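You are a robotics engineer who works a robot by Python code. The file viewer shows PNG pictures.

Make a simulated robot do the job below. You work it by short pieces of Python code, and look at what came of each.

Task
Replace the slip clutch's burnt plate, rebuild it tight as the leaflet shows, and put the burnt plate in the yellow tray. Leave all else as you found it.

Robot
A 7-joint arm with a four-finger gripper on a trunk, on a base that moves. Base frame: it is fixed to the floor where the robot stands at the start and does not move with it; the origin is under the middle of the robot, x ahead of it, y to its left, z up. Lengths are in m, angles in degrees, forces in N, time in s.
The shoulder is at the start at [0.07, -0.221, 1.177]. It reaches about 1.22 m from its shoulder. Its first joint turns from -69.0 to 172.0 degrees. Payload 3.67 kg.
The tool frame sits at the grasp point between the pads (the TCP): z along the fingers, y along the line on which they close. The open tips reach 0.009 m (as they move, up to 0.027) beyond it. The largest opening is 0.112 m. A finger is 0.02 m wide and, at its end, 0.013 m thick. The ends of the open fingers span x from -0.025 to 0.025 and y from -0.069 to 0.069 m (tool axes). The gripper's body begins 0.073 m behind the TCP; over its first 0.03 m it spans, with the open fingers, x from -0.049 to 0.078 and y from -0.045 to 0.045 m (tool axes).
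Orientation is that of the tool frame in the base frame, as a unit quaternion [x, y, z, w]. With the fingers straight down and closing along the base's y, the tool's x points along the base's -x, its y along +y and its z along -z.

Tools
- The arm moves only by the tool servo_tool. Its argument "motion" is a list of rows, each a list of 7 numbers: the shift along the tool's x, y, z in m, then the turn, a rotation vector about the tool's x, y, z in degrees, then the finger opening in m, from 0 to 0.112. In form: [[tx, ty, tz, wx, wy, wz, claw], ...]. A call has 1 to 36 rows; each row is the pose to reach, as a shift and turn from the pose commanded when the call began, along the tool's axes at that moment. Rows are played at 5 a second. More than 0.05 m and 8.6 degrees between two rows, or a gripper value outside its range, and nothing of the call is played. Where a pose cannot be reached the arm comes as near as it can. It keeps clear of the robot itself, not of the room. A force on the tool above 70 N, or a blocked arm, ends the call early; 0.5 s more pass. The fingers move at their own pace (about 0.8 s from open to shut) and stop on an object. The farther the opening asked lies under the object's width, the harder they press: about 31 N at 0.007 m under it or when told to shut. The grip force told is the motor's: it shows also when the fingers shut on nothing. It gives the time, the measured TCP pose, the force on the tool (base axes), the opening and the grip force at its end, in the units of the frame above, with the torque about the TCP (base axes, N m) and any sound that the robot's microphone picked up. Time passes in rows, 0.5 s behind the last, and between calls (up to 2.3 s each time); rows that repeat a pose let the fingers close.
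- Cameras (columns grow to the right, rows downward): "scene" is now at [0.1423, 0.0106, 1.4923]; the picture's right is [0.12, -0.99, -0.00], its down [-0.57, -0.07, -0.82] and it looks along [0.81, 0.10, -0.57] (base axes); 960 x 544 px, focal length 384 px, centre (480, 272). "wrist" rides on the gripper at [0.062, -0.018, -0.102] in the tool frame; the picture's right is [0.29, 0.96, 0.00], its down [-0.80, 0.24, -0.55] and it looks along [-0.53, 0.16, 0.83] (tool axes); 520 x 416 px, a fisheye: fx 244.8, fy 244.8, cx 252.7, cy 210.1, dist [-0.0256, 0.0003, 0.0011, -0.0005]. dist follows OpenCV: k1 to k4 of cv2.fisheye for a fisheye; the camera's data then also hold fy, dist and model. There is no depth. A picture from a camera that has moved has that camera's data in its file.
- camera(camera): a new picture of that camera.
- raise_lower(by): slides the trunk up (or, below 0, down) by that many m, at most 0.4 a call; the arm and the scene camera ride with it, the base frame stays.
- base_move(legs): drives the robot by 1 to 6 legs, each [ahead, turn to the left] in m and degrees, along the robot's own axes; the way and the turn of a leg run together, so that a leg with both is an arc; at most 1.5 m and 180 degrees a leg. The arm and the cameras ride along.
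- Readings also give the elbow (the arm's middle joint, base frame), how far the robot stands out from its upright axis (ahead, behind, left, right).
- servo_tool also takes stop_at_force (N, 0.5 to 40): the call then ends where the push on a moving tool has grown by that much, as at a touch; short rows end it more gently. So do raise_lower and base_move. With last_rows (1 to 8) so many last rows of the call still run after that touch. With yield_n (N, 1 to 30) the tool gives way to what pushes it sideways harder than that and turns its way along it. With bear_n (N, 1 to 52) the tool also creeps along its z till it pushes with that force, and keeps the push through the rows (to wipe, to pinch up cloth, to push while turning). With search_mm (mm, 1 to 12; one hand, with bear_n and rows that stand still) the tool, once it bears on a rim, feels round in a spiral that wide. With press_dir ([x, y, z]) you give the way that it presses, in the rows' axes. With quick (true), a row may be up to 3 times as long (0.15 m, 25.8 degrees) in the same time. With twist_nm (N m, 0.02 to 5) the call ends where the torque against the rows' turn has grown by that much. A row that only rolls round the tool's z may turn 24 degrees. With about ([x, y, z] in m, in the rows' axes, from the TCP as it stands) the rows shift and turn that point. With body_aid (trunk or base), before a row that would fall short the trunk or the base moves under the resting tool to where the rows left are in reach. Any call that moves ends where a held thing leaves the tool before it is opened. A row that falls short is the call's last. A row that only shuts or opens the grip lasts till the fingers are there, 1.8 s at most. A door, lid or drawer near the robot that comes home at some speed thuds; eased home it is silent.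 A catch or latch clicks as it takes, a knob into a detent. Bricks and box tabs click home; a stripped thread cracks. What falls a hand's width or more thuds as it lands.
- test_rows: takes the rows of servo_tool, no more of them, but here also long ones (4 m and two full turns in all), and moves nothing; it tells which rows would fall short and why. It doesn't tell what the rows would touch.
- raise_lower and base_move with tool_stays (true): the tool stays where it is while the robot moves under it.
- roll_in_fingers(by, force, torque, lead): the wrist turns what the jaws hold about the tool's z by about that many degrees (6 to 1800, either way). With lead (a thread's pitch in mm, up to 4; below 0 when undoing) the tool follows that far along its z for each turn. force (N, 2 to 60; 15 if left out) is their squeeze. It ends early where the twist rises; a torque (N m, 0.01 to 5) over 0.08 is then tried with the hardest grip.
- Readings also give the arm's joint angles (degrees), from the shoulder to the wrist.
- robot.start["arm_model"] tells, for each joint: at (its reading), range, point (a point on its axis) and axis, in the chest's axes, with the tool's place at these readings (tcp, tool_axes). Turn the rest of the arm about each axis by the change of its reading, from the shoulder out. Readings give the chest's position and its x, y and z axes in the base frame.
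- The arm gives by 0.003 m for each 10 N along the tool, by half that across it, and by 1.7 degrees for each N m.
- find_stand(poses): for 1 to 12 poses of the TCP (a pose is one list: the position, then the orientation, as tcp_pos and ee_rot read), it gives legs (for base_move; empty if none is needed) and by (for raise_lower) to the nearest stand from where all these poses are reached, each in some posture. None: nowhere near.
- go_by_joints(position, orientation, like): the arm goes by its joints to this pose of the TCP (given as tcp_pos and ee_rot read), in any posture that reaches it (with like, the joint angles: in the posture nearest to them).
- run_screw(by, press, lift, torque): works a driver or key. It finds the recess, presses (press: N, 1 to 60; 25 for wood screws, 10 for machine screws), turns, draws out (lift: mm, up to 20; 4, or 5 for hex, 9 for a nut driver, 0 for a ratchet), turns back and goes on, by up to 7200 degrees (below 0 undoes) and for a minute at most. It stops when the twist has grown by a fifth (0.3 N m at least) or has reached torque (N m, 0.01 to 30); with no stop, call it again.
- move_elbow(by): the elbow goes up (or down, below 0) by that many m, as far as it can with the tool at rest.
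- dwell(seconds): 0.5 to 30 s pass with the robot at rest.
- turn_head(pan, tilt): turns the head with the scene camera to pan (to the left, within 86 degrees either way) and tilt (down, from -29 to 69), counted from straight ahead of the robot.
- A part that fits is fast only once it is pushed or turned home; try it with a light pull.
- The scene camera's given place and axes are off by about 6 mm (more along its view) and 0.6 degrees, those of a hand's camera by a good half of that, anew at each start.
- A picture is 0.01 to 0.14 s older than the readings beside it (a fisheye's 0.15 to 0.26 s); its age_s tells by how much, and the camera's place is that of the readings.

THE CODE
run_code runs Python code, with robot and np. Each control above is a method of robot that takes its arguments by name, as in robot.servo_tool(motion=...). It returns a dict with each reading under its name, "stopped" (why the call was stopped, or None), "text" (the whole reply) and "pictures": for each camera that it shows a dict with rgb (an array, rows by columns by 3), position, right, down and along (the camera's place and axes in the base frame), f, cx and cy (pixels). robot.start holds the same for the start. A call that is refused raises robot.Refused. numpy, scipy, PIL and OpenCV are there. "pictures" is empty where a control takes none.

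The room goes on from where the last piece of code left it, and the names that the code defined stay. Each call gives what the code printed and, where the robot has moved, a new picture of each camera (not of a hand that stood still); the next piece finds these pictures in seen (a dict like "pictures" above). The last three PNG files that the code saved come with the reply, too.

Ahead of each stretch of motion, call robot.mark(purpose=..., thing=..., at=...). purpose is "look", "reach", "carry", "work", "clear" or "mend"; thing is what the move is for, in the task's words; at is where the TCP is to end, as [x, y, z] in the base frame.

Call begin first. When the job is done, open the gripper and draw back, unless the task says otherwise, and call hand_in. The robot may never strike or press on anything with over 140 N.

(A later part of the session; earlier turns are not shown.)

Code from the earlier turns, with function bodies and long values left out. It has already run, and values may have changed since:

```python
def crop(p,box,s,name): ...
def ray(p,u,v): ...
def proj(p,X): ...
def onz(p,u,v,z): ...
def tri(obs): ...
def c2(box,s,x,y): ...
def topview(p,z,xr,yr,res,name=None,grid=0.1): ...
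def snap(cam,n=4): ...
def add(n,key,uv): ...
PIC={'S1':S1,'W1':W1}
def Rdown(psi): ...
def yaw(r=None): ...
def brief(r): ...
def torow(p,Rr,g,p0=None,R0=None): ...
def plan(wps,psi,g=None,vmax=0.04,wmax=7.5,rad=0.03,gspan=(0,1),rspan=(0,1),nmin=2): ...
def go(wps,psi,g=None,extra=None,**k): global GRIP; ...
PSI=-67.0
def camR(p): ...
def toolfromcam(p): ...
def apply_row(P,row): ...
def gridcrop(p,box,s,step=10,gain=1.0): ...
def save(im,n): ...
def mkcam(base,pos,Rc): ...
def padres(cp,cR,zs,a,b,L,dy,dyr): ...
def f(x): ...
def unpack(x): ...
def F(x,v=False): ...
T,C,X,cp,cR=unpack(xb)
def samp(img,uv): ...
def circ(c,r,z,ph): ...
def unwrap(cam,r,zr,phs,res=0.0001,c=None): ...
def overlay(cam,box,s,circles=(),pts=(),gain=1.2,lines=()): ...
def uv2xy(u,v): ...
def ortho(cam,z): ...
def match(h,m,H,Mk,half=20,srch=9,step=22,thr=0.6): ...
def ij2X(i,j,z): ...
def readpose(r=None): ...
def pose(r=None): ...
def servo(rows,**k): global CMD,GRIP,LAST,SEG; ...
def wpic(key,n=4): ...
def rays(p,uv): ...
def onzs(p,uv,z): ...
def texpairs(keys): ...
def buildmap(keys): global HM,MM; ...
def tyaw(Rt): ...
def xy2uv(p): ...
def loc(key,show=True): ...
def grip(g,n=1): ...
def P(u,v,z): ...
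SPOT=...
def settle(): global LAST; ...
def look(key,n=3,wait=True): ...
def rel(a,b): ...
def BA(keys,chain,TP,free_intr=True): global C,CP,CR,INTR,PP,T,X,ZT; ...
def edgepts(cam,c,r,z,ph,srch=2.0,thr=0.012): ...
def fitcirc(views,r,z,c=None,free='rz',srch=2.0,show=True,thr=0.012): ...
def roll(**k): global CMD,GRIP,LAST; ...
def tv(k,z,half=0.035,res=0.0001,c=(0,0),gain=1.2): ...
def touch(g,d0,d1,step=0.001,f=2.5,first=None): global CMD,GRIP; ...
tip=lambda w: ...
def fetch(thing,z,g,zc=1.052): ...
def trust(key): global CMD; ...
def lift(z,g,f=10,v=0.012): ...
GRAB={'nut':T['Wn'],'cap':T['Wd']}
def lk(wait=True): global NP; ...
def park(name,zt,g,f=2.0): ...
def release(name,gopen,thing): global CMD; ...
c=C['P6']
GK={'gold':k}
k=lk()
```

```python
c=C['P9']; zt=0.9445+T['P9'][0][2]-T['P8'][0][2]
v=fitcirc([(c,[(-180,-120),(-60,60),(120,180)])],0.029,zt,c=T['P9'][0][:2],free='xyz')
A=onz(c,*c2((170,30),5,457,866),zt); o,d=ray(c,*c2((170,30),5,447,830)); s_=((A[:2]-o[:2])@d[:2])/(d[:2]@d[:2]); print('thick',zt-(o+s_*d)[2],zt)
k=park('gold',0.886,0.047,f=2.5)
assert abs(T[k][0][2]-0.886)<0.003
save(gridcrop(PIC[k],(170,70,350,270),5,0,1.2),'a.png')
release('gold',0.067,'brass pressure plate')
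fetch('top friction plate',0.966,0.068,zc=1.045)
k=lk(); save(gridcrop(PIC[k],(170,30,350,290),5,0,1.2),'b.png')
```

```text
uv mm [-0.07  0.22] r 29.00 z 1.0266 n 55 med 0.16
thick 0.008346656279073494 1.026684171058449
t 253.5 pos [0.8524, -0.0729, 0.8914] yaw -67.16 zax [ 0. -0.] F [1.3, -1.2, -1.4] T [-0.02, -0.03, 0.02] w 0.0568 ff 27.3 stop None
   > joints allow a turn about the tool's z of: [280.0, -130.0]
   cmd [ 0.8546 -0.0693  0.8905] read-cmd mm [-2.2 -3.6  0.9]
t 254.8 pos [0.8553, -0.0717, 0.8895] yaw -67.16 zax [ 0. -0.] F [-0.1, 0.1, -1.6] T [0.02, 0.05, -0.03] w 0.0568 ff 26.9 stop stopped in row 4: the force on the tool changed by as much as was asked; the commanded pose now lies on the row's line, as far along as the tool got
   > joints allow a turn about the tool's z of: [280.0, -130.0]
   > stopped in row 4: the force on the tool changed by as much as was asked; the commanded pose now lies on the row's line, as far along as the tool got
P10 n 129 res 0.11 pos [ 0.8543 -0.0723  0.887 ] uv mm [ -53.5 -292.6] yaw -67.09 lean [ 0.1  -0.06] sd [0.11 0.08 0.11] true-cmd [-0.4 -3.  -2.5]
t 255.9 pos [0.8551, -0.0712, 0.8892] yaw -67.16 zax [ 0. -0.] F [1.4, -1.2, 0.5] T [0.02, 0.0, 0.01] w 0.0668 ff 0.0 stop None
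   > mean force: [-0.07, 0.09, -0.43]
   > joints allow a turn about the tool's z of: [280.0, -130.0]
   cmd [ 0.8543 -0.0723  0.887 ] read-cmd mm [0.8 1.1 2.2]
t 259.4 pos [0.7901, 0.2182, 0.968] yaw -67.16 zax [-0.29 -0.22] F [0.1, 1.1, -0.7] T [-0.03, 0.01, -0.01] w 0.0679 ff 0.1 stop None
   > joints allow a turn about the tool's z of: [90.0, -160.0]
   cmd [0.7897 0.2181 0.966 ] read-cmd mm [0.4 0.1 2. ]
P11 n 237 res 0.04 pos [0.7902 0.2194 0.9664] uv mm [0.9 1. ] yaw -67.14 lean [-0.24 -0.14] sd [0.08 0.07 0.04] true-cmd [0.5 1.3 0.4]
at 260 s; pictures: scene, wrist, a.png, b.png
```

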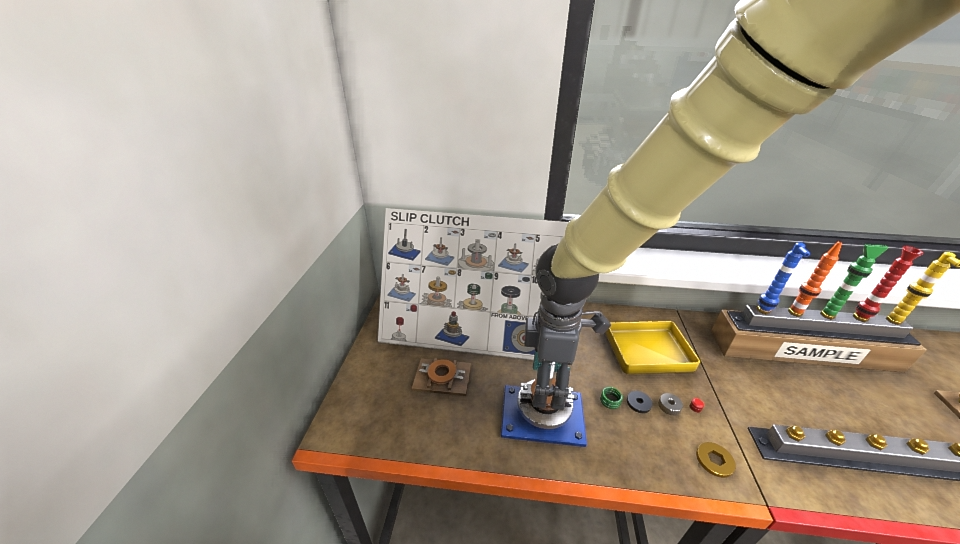

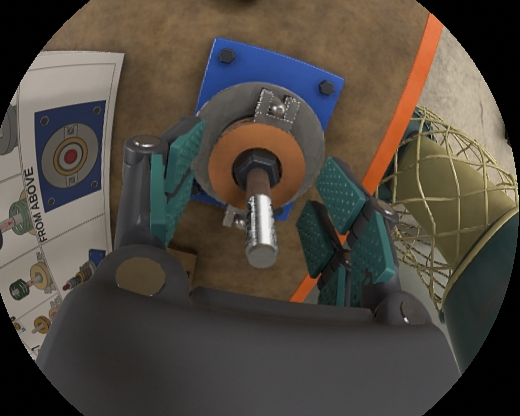

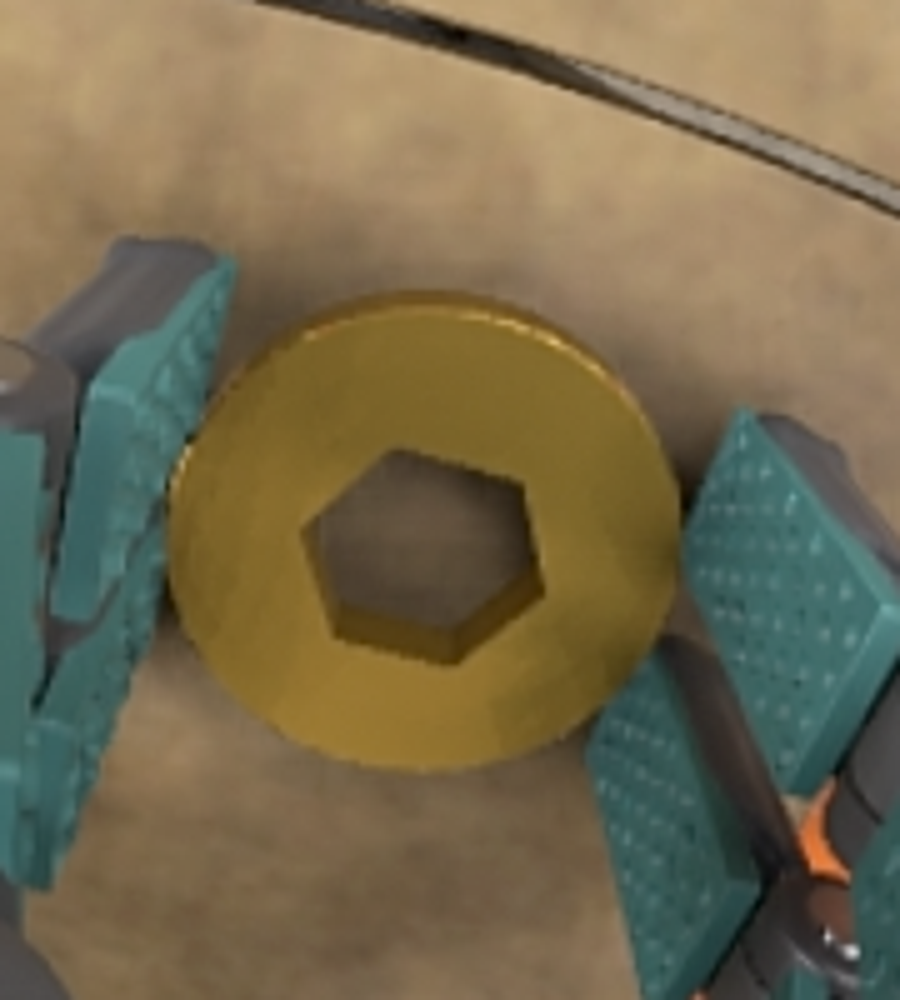

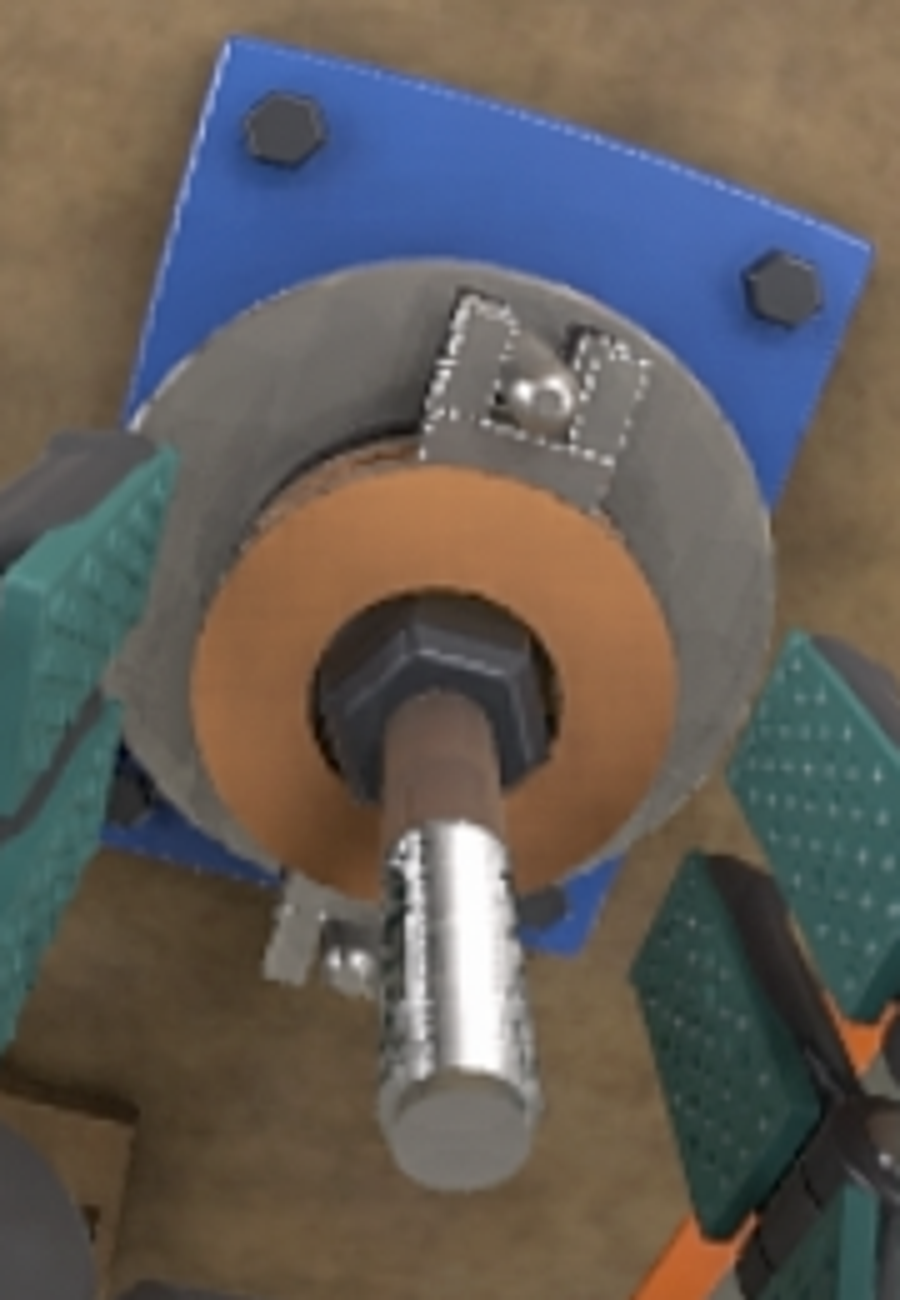

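```python
c=C['P11']
fitcirc([(c,[(-150,150)])],0.029,0.9365,free='xyz')
fitcirc([(c,[(-130,130)])],0.0141,0.9365,free='xyz')
fitcirc([(c,[(-150,150)]),(C['P9'],[(-70,70)])],0.029,0.9365,free='xyrz')
# ear tips, seen from the far-off pictures: spacing of the three friction plates
for k,z in(('Wa',0.9355),('W1',0.9355)): pass
save(np.vstack([tv('Wa',0.935,0.02,0.00008,c=(0,-0.048),gain=1.0),tv('W1',0.935,0.02,0.00008,c=(0,-0.048),gain=1.0)]),'a.png')
for k in('Wa','W1','P11'): print(k,xy2uv(C[k]['position']),C[k]['position'][2])
save(tv('P11',0.9355,0.055,0.0001),'b.png')
```

```text
uv mm [0.15 0.5 ] r 29.00 z 0.9348 n 93 med 0.19
uv mm [ 1.2  -2.57] r 14.10 z 0.9419 n 87 med 0.11
uv mm [ 0.45 -0.39] r 28.59 z 0.9368 n 136 med 0.19
Wa [-0.0063 -0.1382] 1.2318629818971392
W1 [ 0.0252 -0.2537] 1.314944477789679
P11 [ 0.0208 -0.0575] 1.0674905728534332
at 260 s; pictures: a.png, b.png
```

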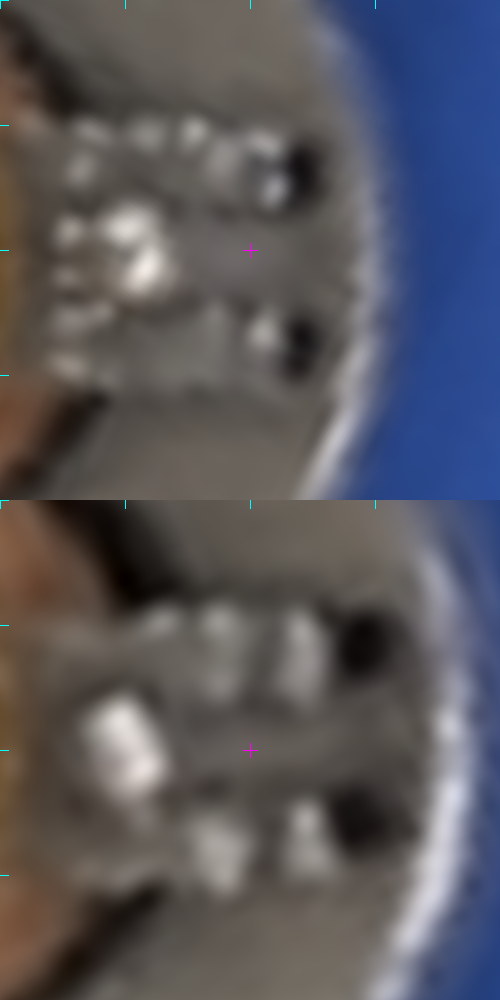

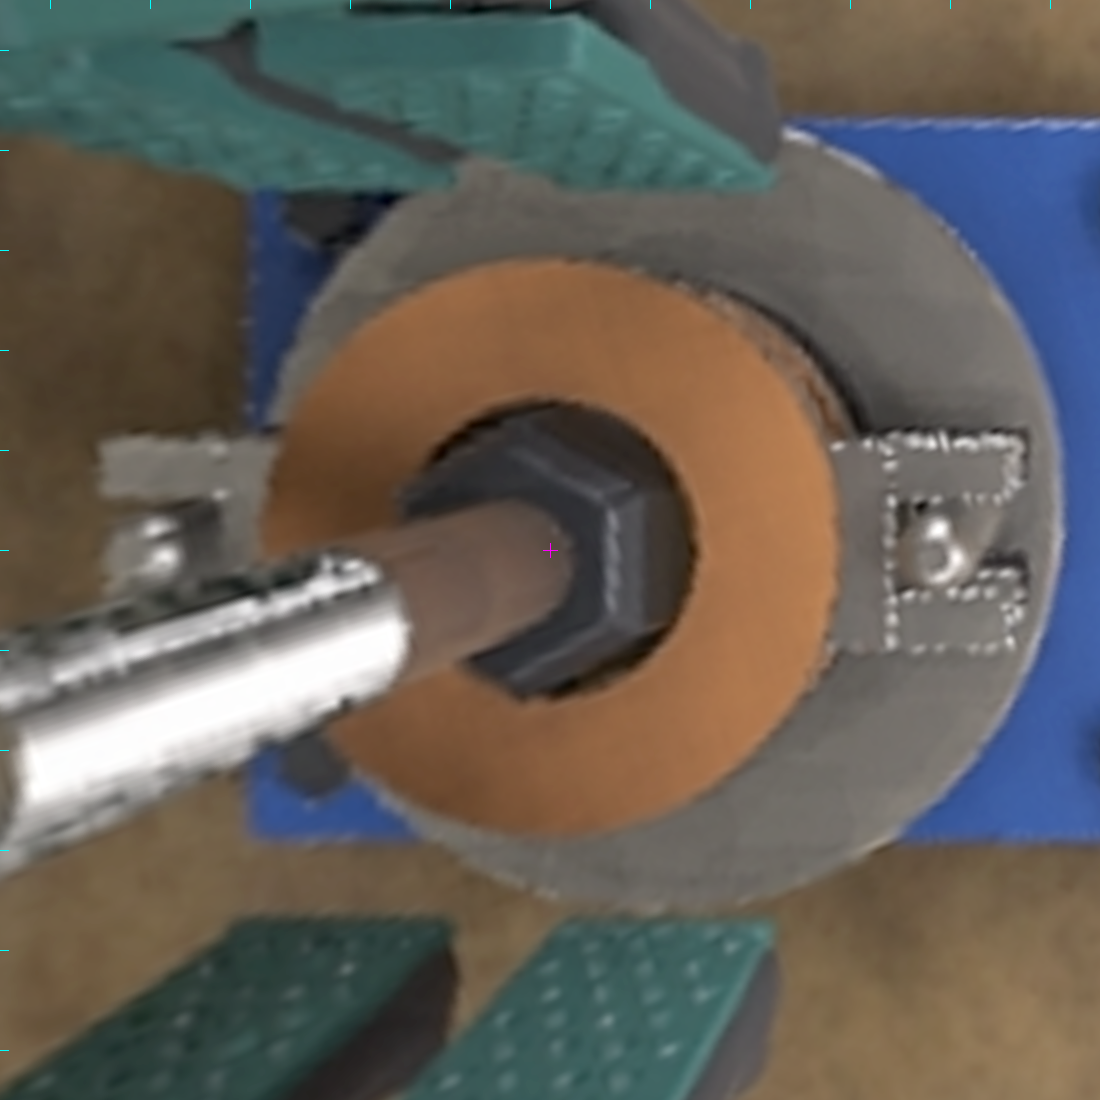

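```python
trust('P11')
go([P(0,0.0002,0.9574)],PSI,0.065,vmax=0.004)
k=lk()
assert abs(T[k][0][2]-0.9573)<0.0009
grip(0.047)
k=lk(); GRAB['F3']=T[k]; GK['F3']=k
robot.mark(purpose="carry",thing="top friction plate",at=list(P(*SPOT['F3'],0.885)))
lift(1.045,0.047,v=0.015)
k=lk(); save(gridcrop(PIC[k],(170,30,350,290),5,0,1.2),'b.png')
save(gridcrop(snap('scene'),(505,330,595,440),10,0,1.0),'a.png')
```

```text
t 261.0 pos [0.7895, 0.2178, 0.9573] yaw -67.16 zax [0.06 0.1 ] F [0.6, -0.8, -0.4] T [0.01, 0.01, 0.02] w 0.065 ff 0.1 stop None
   > joints allow a turn about the tool's z of: [90.0, -160.0]
   cmd [0.7896 0.2183 0.9574] read-cmd mm [-0.1 -0.5 -0.1]
P12 n 199 res 0.05 pos [0.7902 0.2185 0.9574] uv mm [0.7 0.2] yaw -67.15 lean [0.19 0.14] sd [0.09 0.07 0.05] true-cmd [0.6 0.3 0. ]
t 262.1 pos [0.7895, 0.2173, 0.9573] yaw -66.84 zax [-0.13  0.22] F [-1.4, -1.5, -0.1] T [0.01, 0.12, -0.04] w 0.056 ff 26.1 stop None
   > mean force: [-1.4, -0.47, -0.05]
   > joints allow a turn about the tool's z of: [90.0, -160.0]
   cmd [0.7896 0.2183 0.9574] read-cmd mm [-0.1 -1.  -0.1]
P13 n 210 res 0.05 pos [0.79   0.2183 0.9574] uv mm [0.4 0. ] yaw -66.83 lean [0.03 0.14] sd [0.08 0.07 0.04] true-cmd [ 0.4 -0.  -0. ]
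t 266.8 pos [0.7896, 0.2175, 1.0478] yaw -66.74 zax [0.19 0.29] F [0.8, 0.2, -0.4] T [-0.02, 0.02, 0.01] w 0.056 ff 26.3 stop None
   > joints allow a turn about the tool's z of: [100.0, -160.0]
   cmd [0.7896 0.2183 1.045 ] read-cmd mm [-0.  -0.8  2.8]
P14 n 422 res 0.03 pos [0.7897 0.2178 1.0456] uv mm [-0.1 -0.3] yaw -66.82 lean [0.19 0.17] sd [0.11 0.1  0.05] true-cmd [ 0.1 -0.5  0.6]
at 267 s; pictures: scene, wrist, b.png, a.png
```

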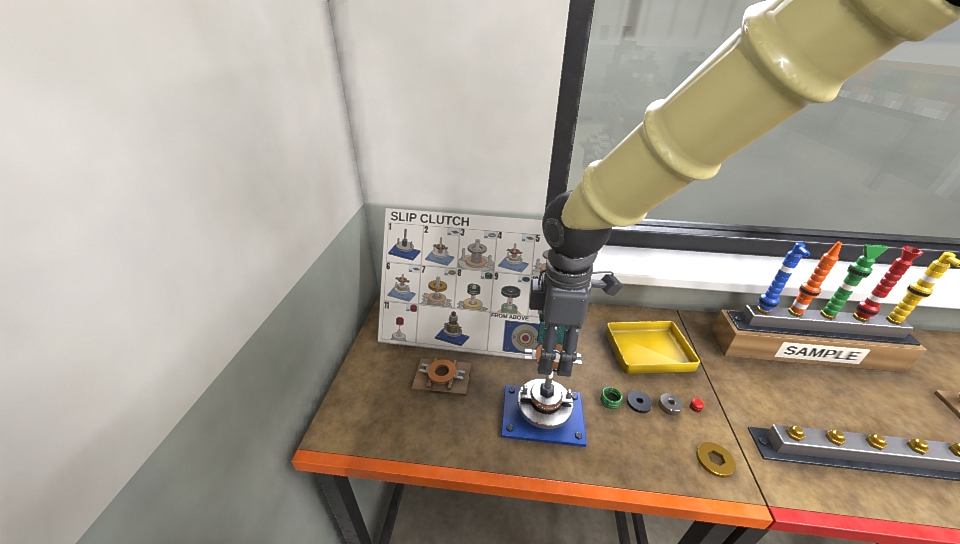

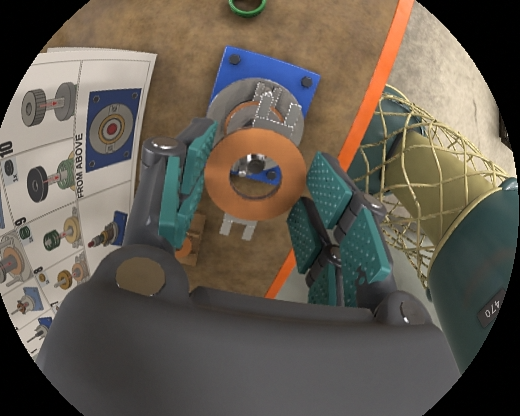

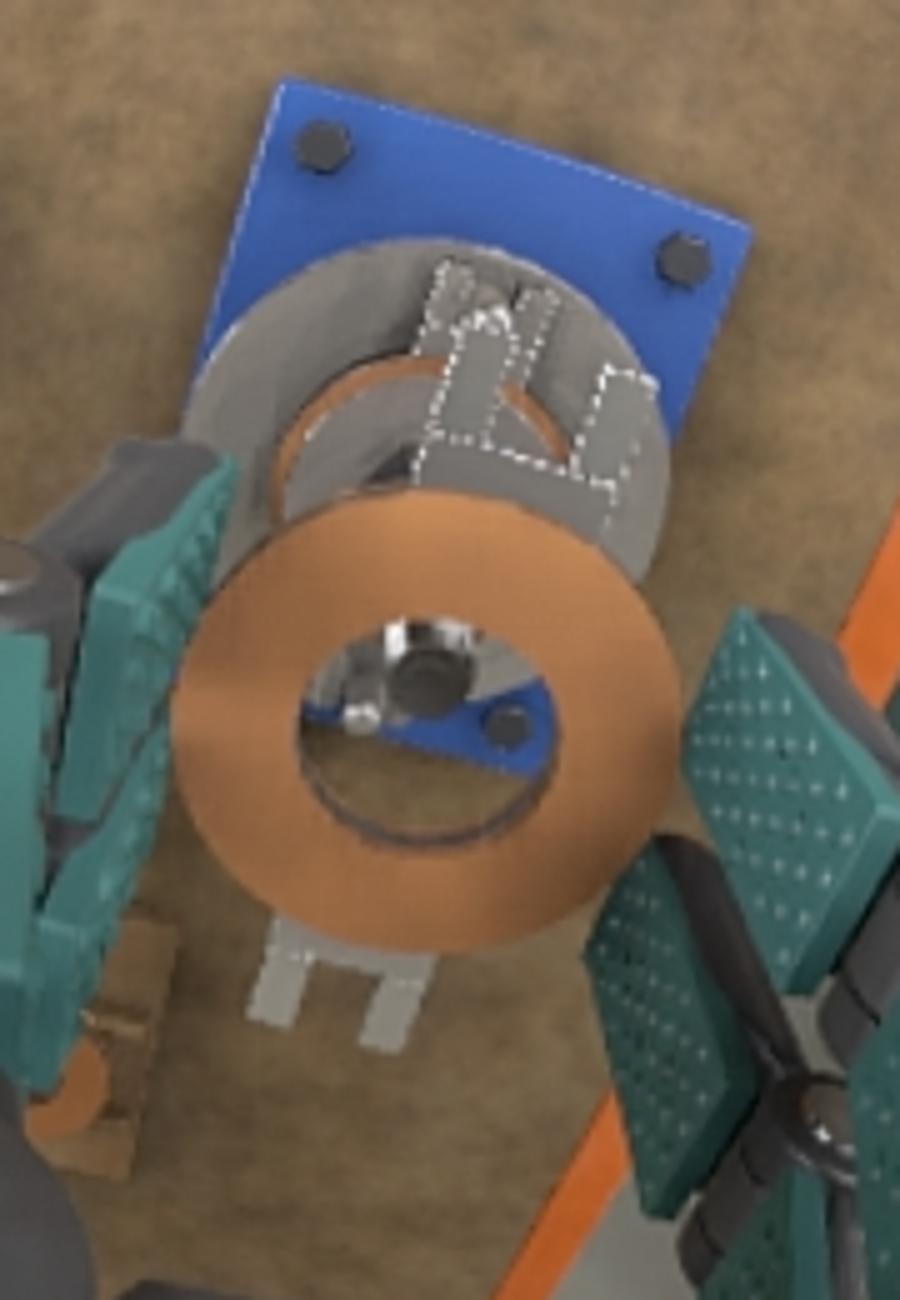

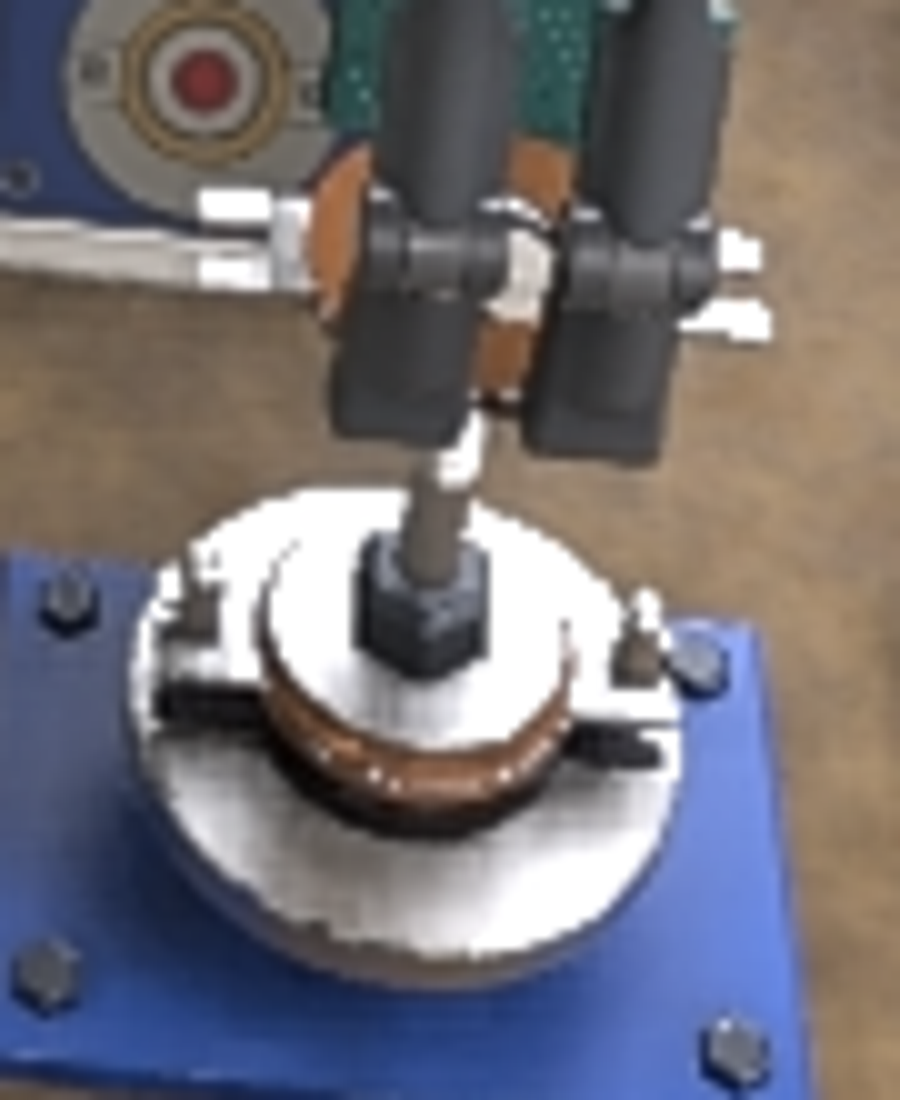

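```python
k=park('F3',0.886,0.047,f=2.5)
assert abs(T[k][0][2]-0.886)<0.003
save(gridcrop(PIC[k],(170,50,350,270),5,0,1.2),'a.png')
release('F3',0.067,'top friction plate')
fetch('upper steel plate',0.959,0.066,zc=1.045)
k=lk(); save(tv(k,0.930,0.055,0.0001),'b.png')
fitcirc([(C[k],[(-150,150)])],0.027,0.930,free='xyr')
fitcirc([(C[k],[(-150,150)])],0.027,0.930,free='rz')
```

```text
t 269.6 pos [0.8231, 0.0074, 0.8913] yaw -66.74 zax [0.19 0.29] F [-0.2, -0.1, -0.3] T [-0.03, 0.0, 0.0] w 0.056 ff 25.6 stop None
   > joints allow a turn about the tool's z of: [220.0, -140.0]
   cmd [0.8216 0.009  0.8905] read-cmd mm [ 1.5 -1.6  0.8]
t 270.9 pos [0.8232, 0.0079, 0.8891] yaw -66.74 zax [0.19 0.29] F [0.1, -0.3, -1.3] T [0.02, -0.02, 0.01] w 0.056 ff 25.8 stop stopped in row 4: the force on the tool changed by as much as was asked; the commanded pose now lies on the row's line, as far along as the tool got
   > joints allow a turn about the tool's z of: [230.0, -140.0]
   > stopped in row 4: the force on the tool changed by as much as was asked; the commanded pose now lies on the row's line, as far along as the tool got
P15 n 167 res 0.10 pos [0.8223 0.0091 0.8872] uv mm [ -51.2 -205.2] yaw -66.76 lean [0.15 0.2 ] sd [0.05 0.04 0.06] true-cmd [ 0.8  0.1 -1.9]
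t 272.1 pos [0.8232, 0.0095, 0.8886] yaw -66.74 zax [0.19 0.29] F [0.1, -0.4, 0.4] T [0.02, 0.01, 0.02] w 0.0673 ff 0.1 stop None
   > mean force: [-0.01, -0.29, -0.54]
   > joints allow a turn about the tool's z of: [230.0, -140.0]
   cmd [0.8223 0.0091 0.8872] read-cmd mm [0.9 0.4 1.4]
t 275.1 pos [0.7898, 0.2154, 0.9598] yaw -66.74 zax [0.06 0.1 ] F [0.1, -0.2, 0.4] T [-0.01, -0.01, 0.02] w 0.0664 ff 0.1 stop None
   > joints allow a turn about the tool's z of: [90.0, -160.0]
   cmd [0.7897 0.2181 0.959 ] read-cmd mm [ 0.1 -2.7  0.8]
P16 n 206 res 0.05 pos [0.7895 0.2168 0.9585] uv mm [-0.7 -1.2] yaw -66.84 lean [0.15 0.06] sd [0.08 0.07 0.04] true-cmd [-0.2 -1.3 -0.5]
uv mm [-0.26 -0.52] r 25.96 z 0.9300 n 85 med 0.27
uv mm [0. 0.] r 26.29 z 0.9293 n 74 med 0.31
at 276 s; pictures: scene, wrist, a.png, b.png
```

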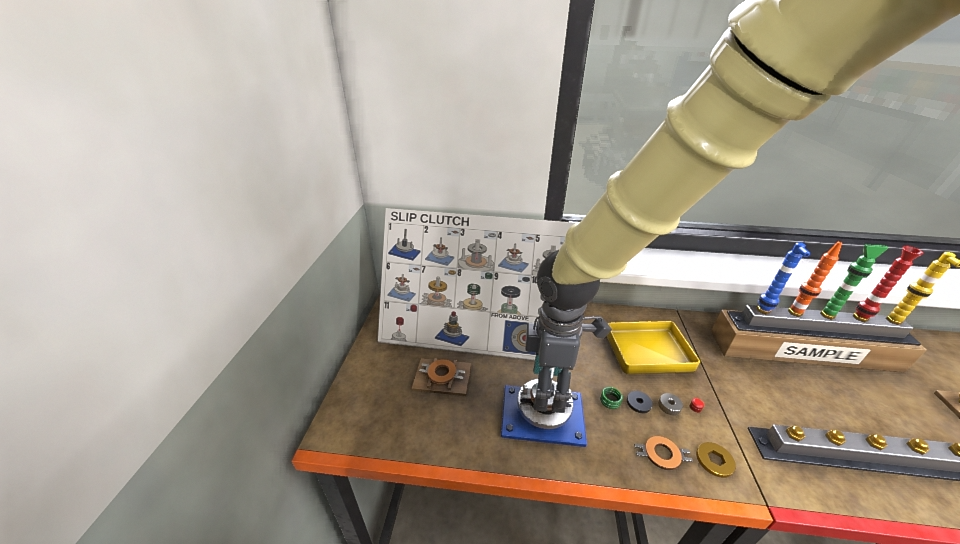

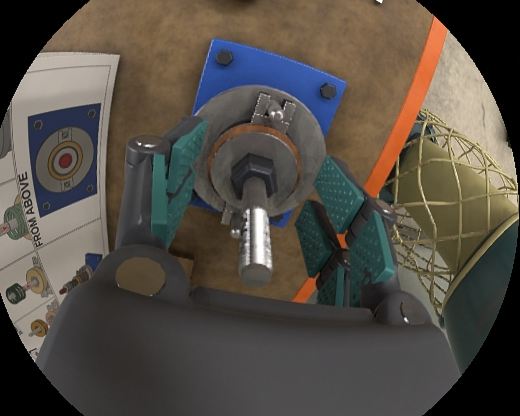

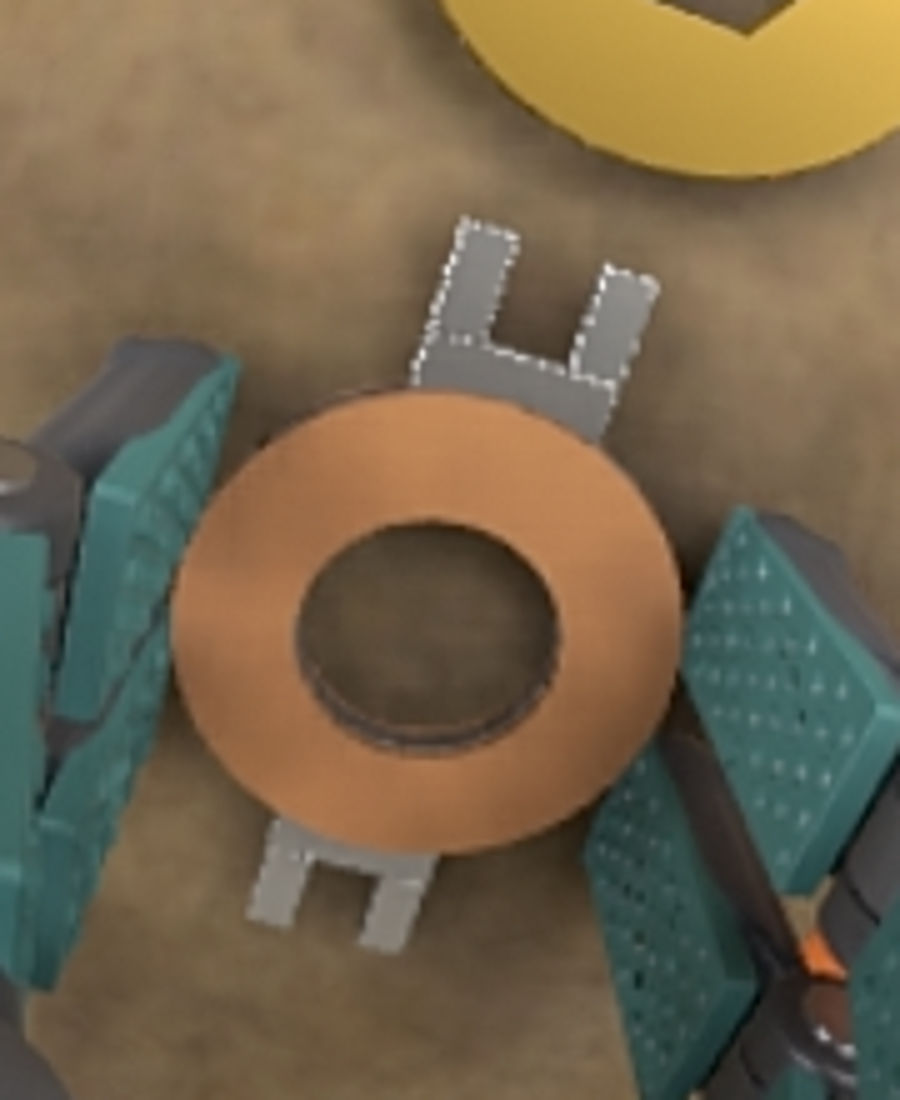

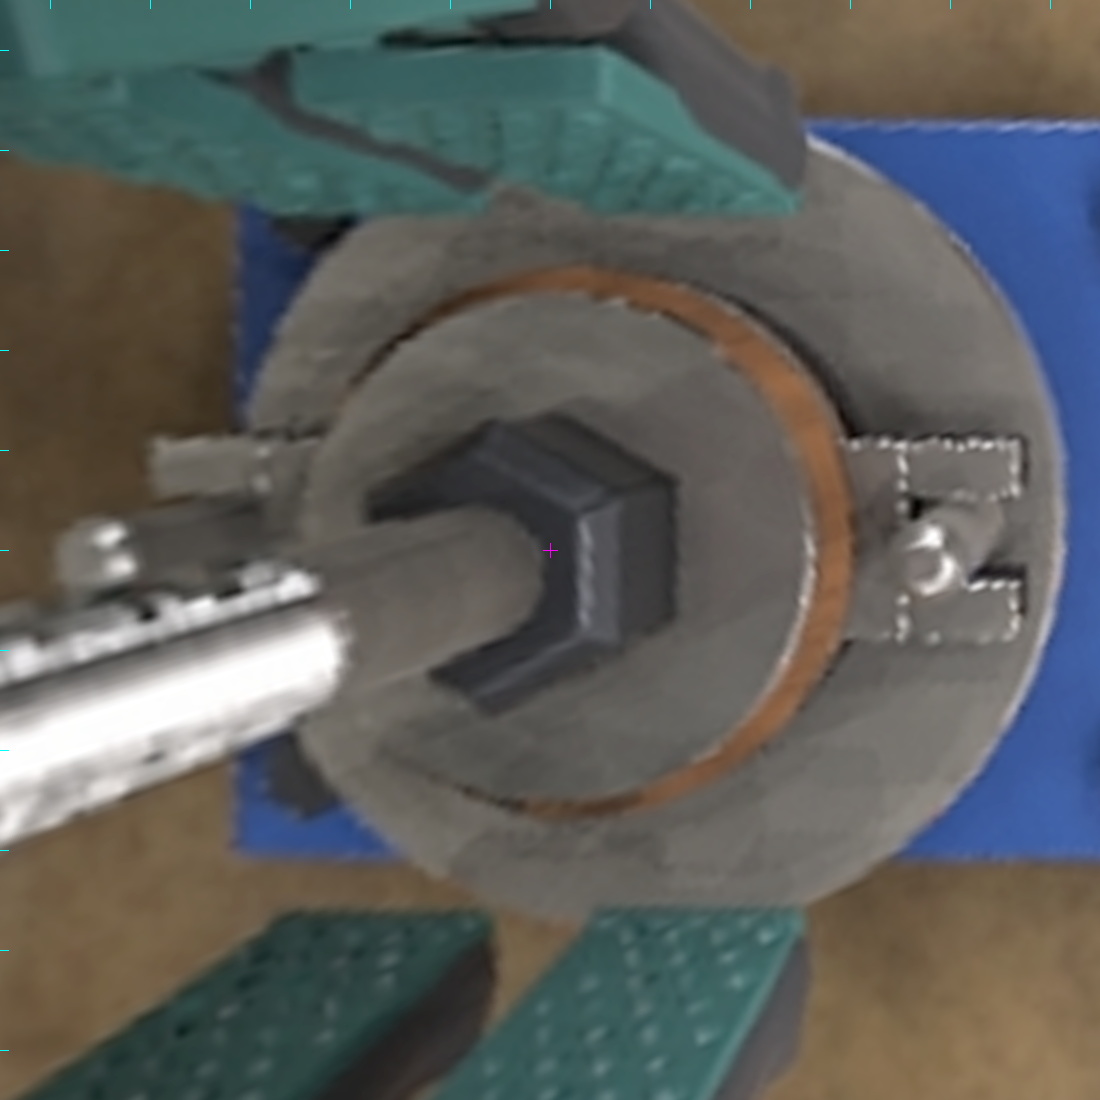

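```python
trust('P16')
go([P(0,0,0.9515)],PSI,0.061,vmax=0.004)
k=lk()
assert abs(T[k][0][2]-0.9515)<0.0008
grip(0.041)
k=lk(); GRAB['S2']=T[k]; GK['S2']=k
robot.mark(purpose="carry",thing="upper steel plate",at=list(P(*SPOT['S2'],0.886)))
lift(1.045,0.041,v=0.015)
k=lk(); save(gridcrop(PIC[k],(170,30,350,290),5,0,1.2),'b.png')
save(gridcrop(snap('scene'),(505,330,595,440),10,0,1.0),'a.png')
```

```text
t 276.4 pos [0.7901, 0.2189, 0.9541] yaw -66.74 zax [0.06 0.1 ] F [0.0, 0.8, 0.4] T [-0.01, 0.03, 0.0] w 0.0613 ff 0.0 stop None
   > joints allow a turn about the tool's z of: [90.0, -160.0]
   cmd [0.7897 0.2181 0.9515] read-cmd mm [0.4 0.8 2.6]
P17 n 190 res 0.05 pos [0.7896 0.2194 0.9522] uv mm [0.4 1.2] yaw -66.85 lean [0.13 0.03] sd [0.08 0.07 0.05] true-cmd [-0.1  1.3  0.7]
t 277.4 pos [0.79, 0.2188, 0.9543] yaw -66.74 zax [0.06 0.1 ] F [-1.7, -0.9, 0.3] T [0.01, 0.0, 0.03] w 0.0504 ff 24.6 stop None
   > mean force: [-1.09, -0.07, 0.51]
   > joints allow a turn about the tool's z of: [90.0, -160.0]
   cmd [0.7897 0.2181 0.9515] read-cmd mm [0.3 0.7 2.8]
P18 n 207 res 0.05 pos [0.7894 0.2192 0.9522] uv mm [0.2 1.2] yaw -66.83 lean [0.09 0.05] sd [0.08 0.07 0.04] true-cmd [-0.3  1.1  0.7]
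t 282.4 pos [0.7887, 0.2185, 1.0468] yaw -66.74 zax [0.06 0.1 ] F [-0.6, 0.1, -0.7] T [-0.02, -0.02, 0.02] w 0.0504 ff 25.4 stop None
   > joints allow a turn about the tool's z of: [100.0, -160.0]
   cmd [0.7897 0.2181 1.045 ] read-cmd mm [-1.   0.4  1.8]
P19 n 432 res 0.03 pos [0.7888 0.2187 1.0461] uv mm [-0.6  0.9] yaw -66.85 lean [0.15 0.07] sd [0.12 0.1  0.05] true-cmd [-0.9  0.6  1.1]
at 283 s; pictures: scene, wrist, b.png, a.png
```

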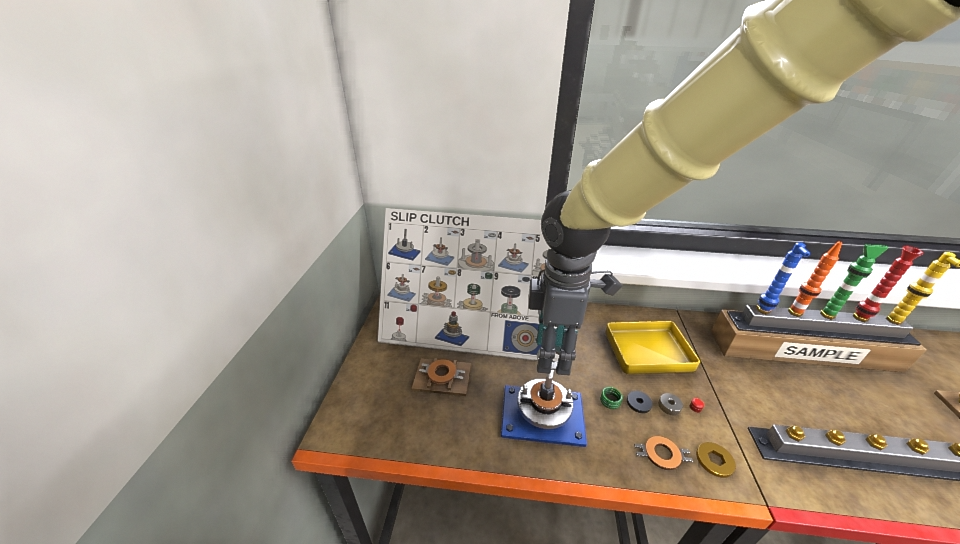

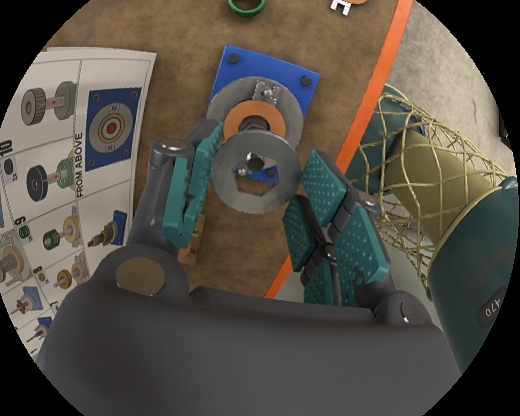

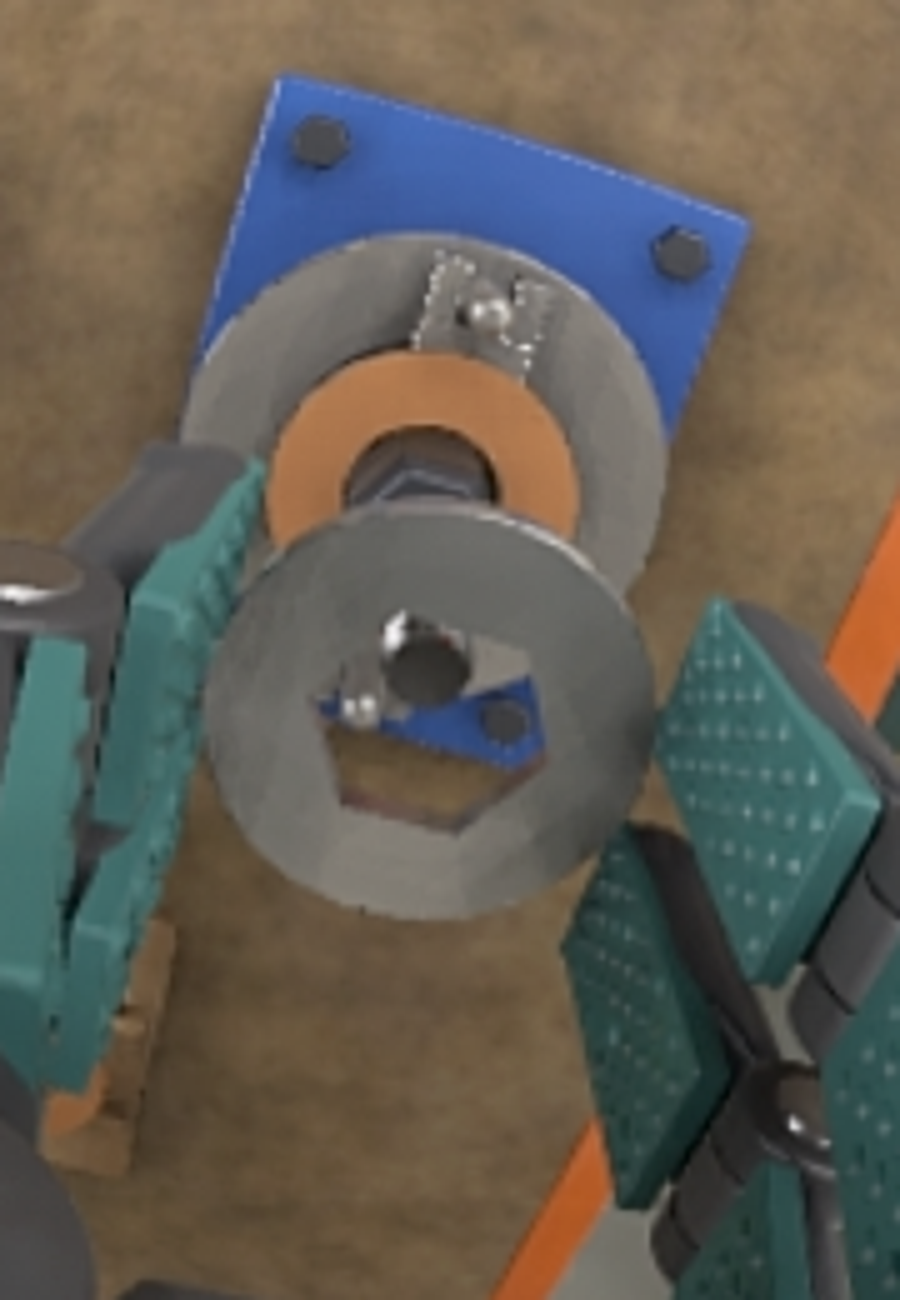

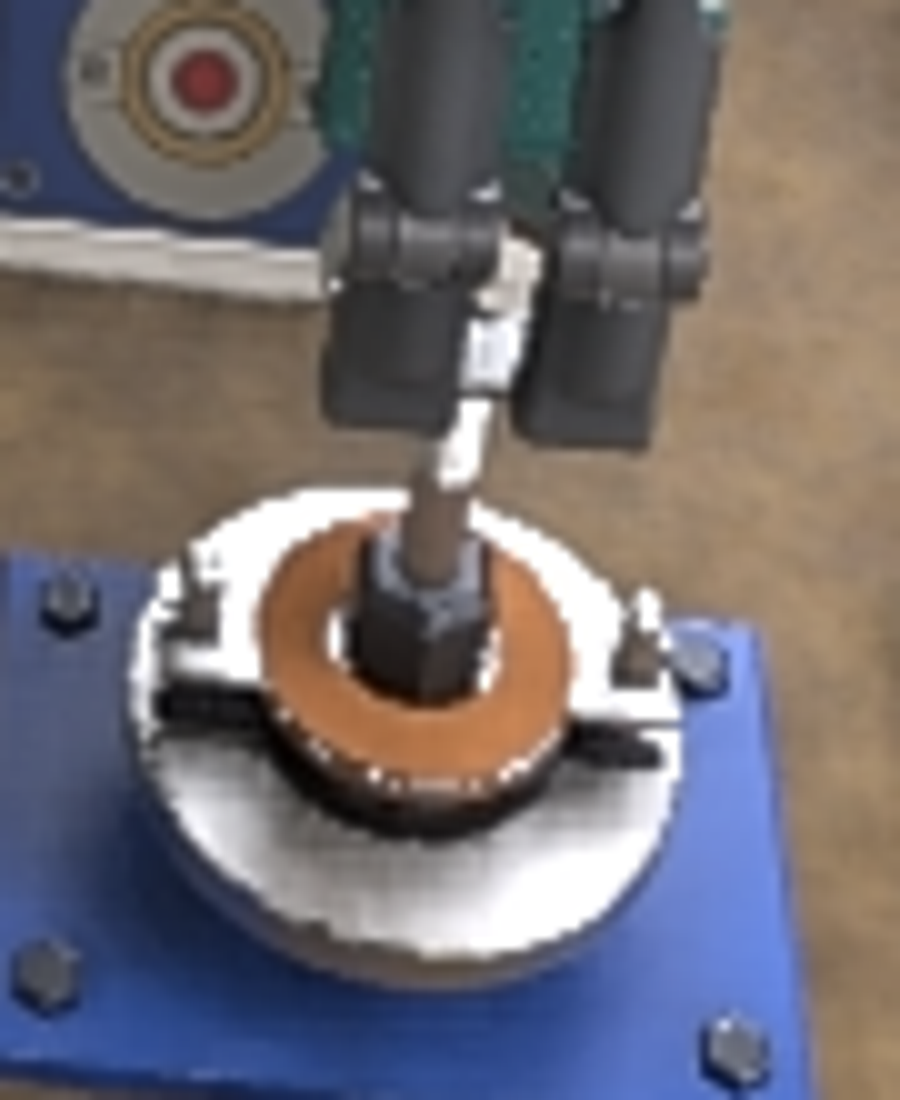

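```python
k=park('S2',0.887,0.041,f=2.5)
assert abs(T[k][0][2]-0.887)<0.003
save(gridcrop(PIC[k],(170,50,350,270),5,0,1.2),'a.png')
release('S2',0.062,'upper steel plate')
fetch('middle friction plate',0.954,0.068,zc=1.045)
k=lk(); save(tv(k,0.924,0.055,0.0001),'b.png')
fitcirc([(C[k],[(-150,150)])],0.0287,0.924,free='xyz')
fitcirc([(C[k],[(-150,150)])],0.0287,0.924,free='rz')
```

```text
t 285.0 pos [0.7876, 0.0885, 0.8907] yaw -66.74 zax [0.06 0.1 ] F [-0.3, -0.6, -0.9] T [0.0, 0.0, 0.01] w 0.0504 ff 24.6 stop None
   > joints allow a turn about the tool's z of: [170.0, -150.0]
   cmd [0.7885 0.0873 0.8915] read-cmd mm [-0.9  1.2 -0.8]
t 286.7 pos [0.7884, 0.0869, 0.8876] yaw -66.74 zax [0.06 0.1 ] F [-0.3, -0.8, 0.5] T [-0.01, 0.01, 0.0] w 0.0504 ff 25.5 stop stopped in row 6: the force on the tool changed by as much as was asked; the commanded pose now lies on the row's line, as far along as the tool got
   > joints allow a turn about the tool's z of: [180.0, -160.0]
   > stopped in row 6: the force on the tool changed by as much as was asked; the commanded pose now lies on the row's line, as far along as the tool got
P20 n 118 res 0.10 pos [0.7876 0.0894 0.8866] uv mm [ -52.  -117.7] yaw -66.83 lean [0.17 0.04] sd [0.05 0.04 0.07] true-cmd [-0.9  2.1 -1. ]
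t 287.7 pos [0.7877, 0.0882, 0.8871] yaw -66.74 zax [0.06 0.1 ] F [-0.3, -0.4, -0.6] T [0.01, 0.0, 0.01] w 0.0615 ff 0.1 stop None
   > mean force: [-0.09, 0.19, -0.1]
   > joints allow a turn about the tool's z of: [180.0, -160.0]
   cmd [0.7876 0.0894 0.8866] read-cmd mm [ 0.1 -1.2  0.5]
t 290.3 pos [0.7891, 0.2168, 0.9551] yaw -66.84 zax [ 0. -0.] F [-0.1, -0.8, 0.3] T [0.03, 0.0, 0.01] w 0.0675 ff 0.0 stop None
   > joints allow a turn about the tool's z of: [90.0, -160.0]
   cmd [0.7897 0.2181 0.954 ] read-cmd mm [-0.6 -1.3  1.1]
P21 n 154 res 0.05 pos [0.7897 0.2171 0.9547] uv mm [-0.4 -0.9] yaw -66.83 lean [0.13 0.04] sd [0.1  0.08 0.05] true-cmd [-0.  -1.   0.7]
uv mm [ 0.03 -0.07] r 28.70 z 0.9241 n 83 med 0.20
uv mm [0. 0.] r 28.74 z 0.9240 n 83 med 0.20
at 291 s; pictures: scene, wrist, a.png, b.png
```

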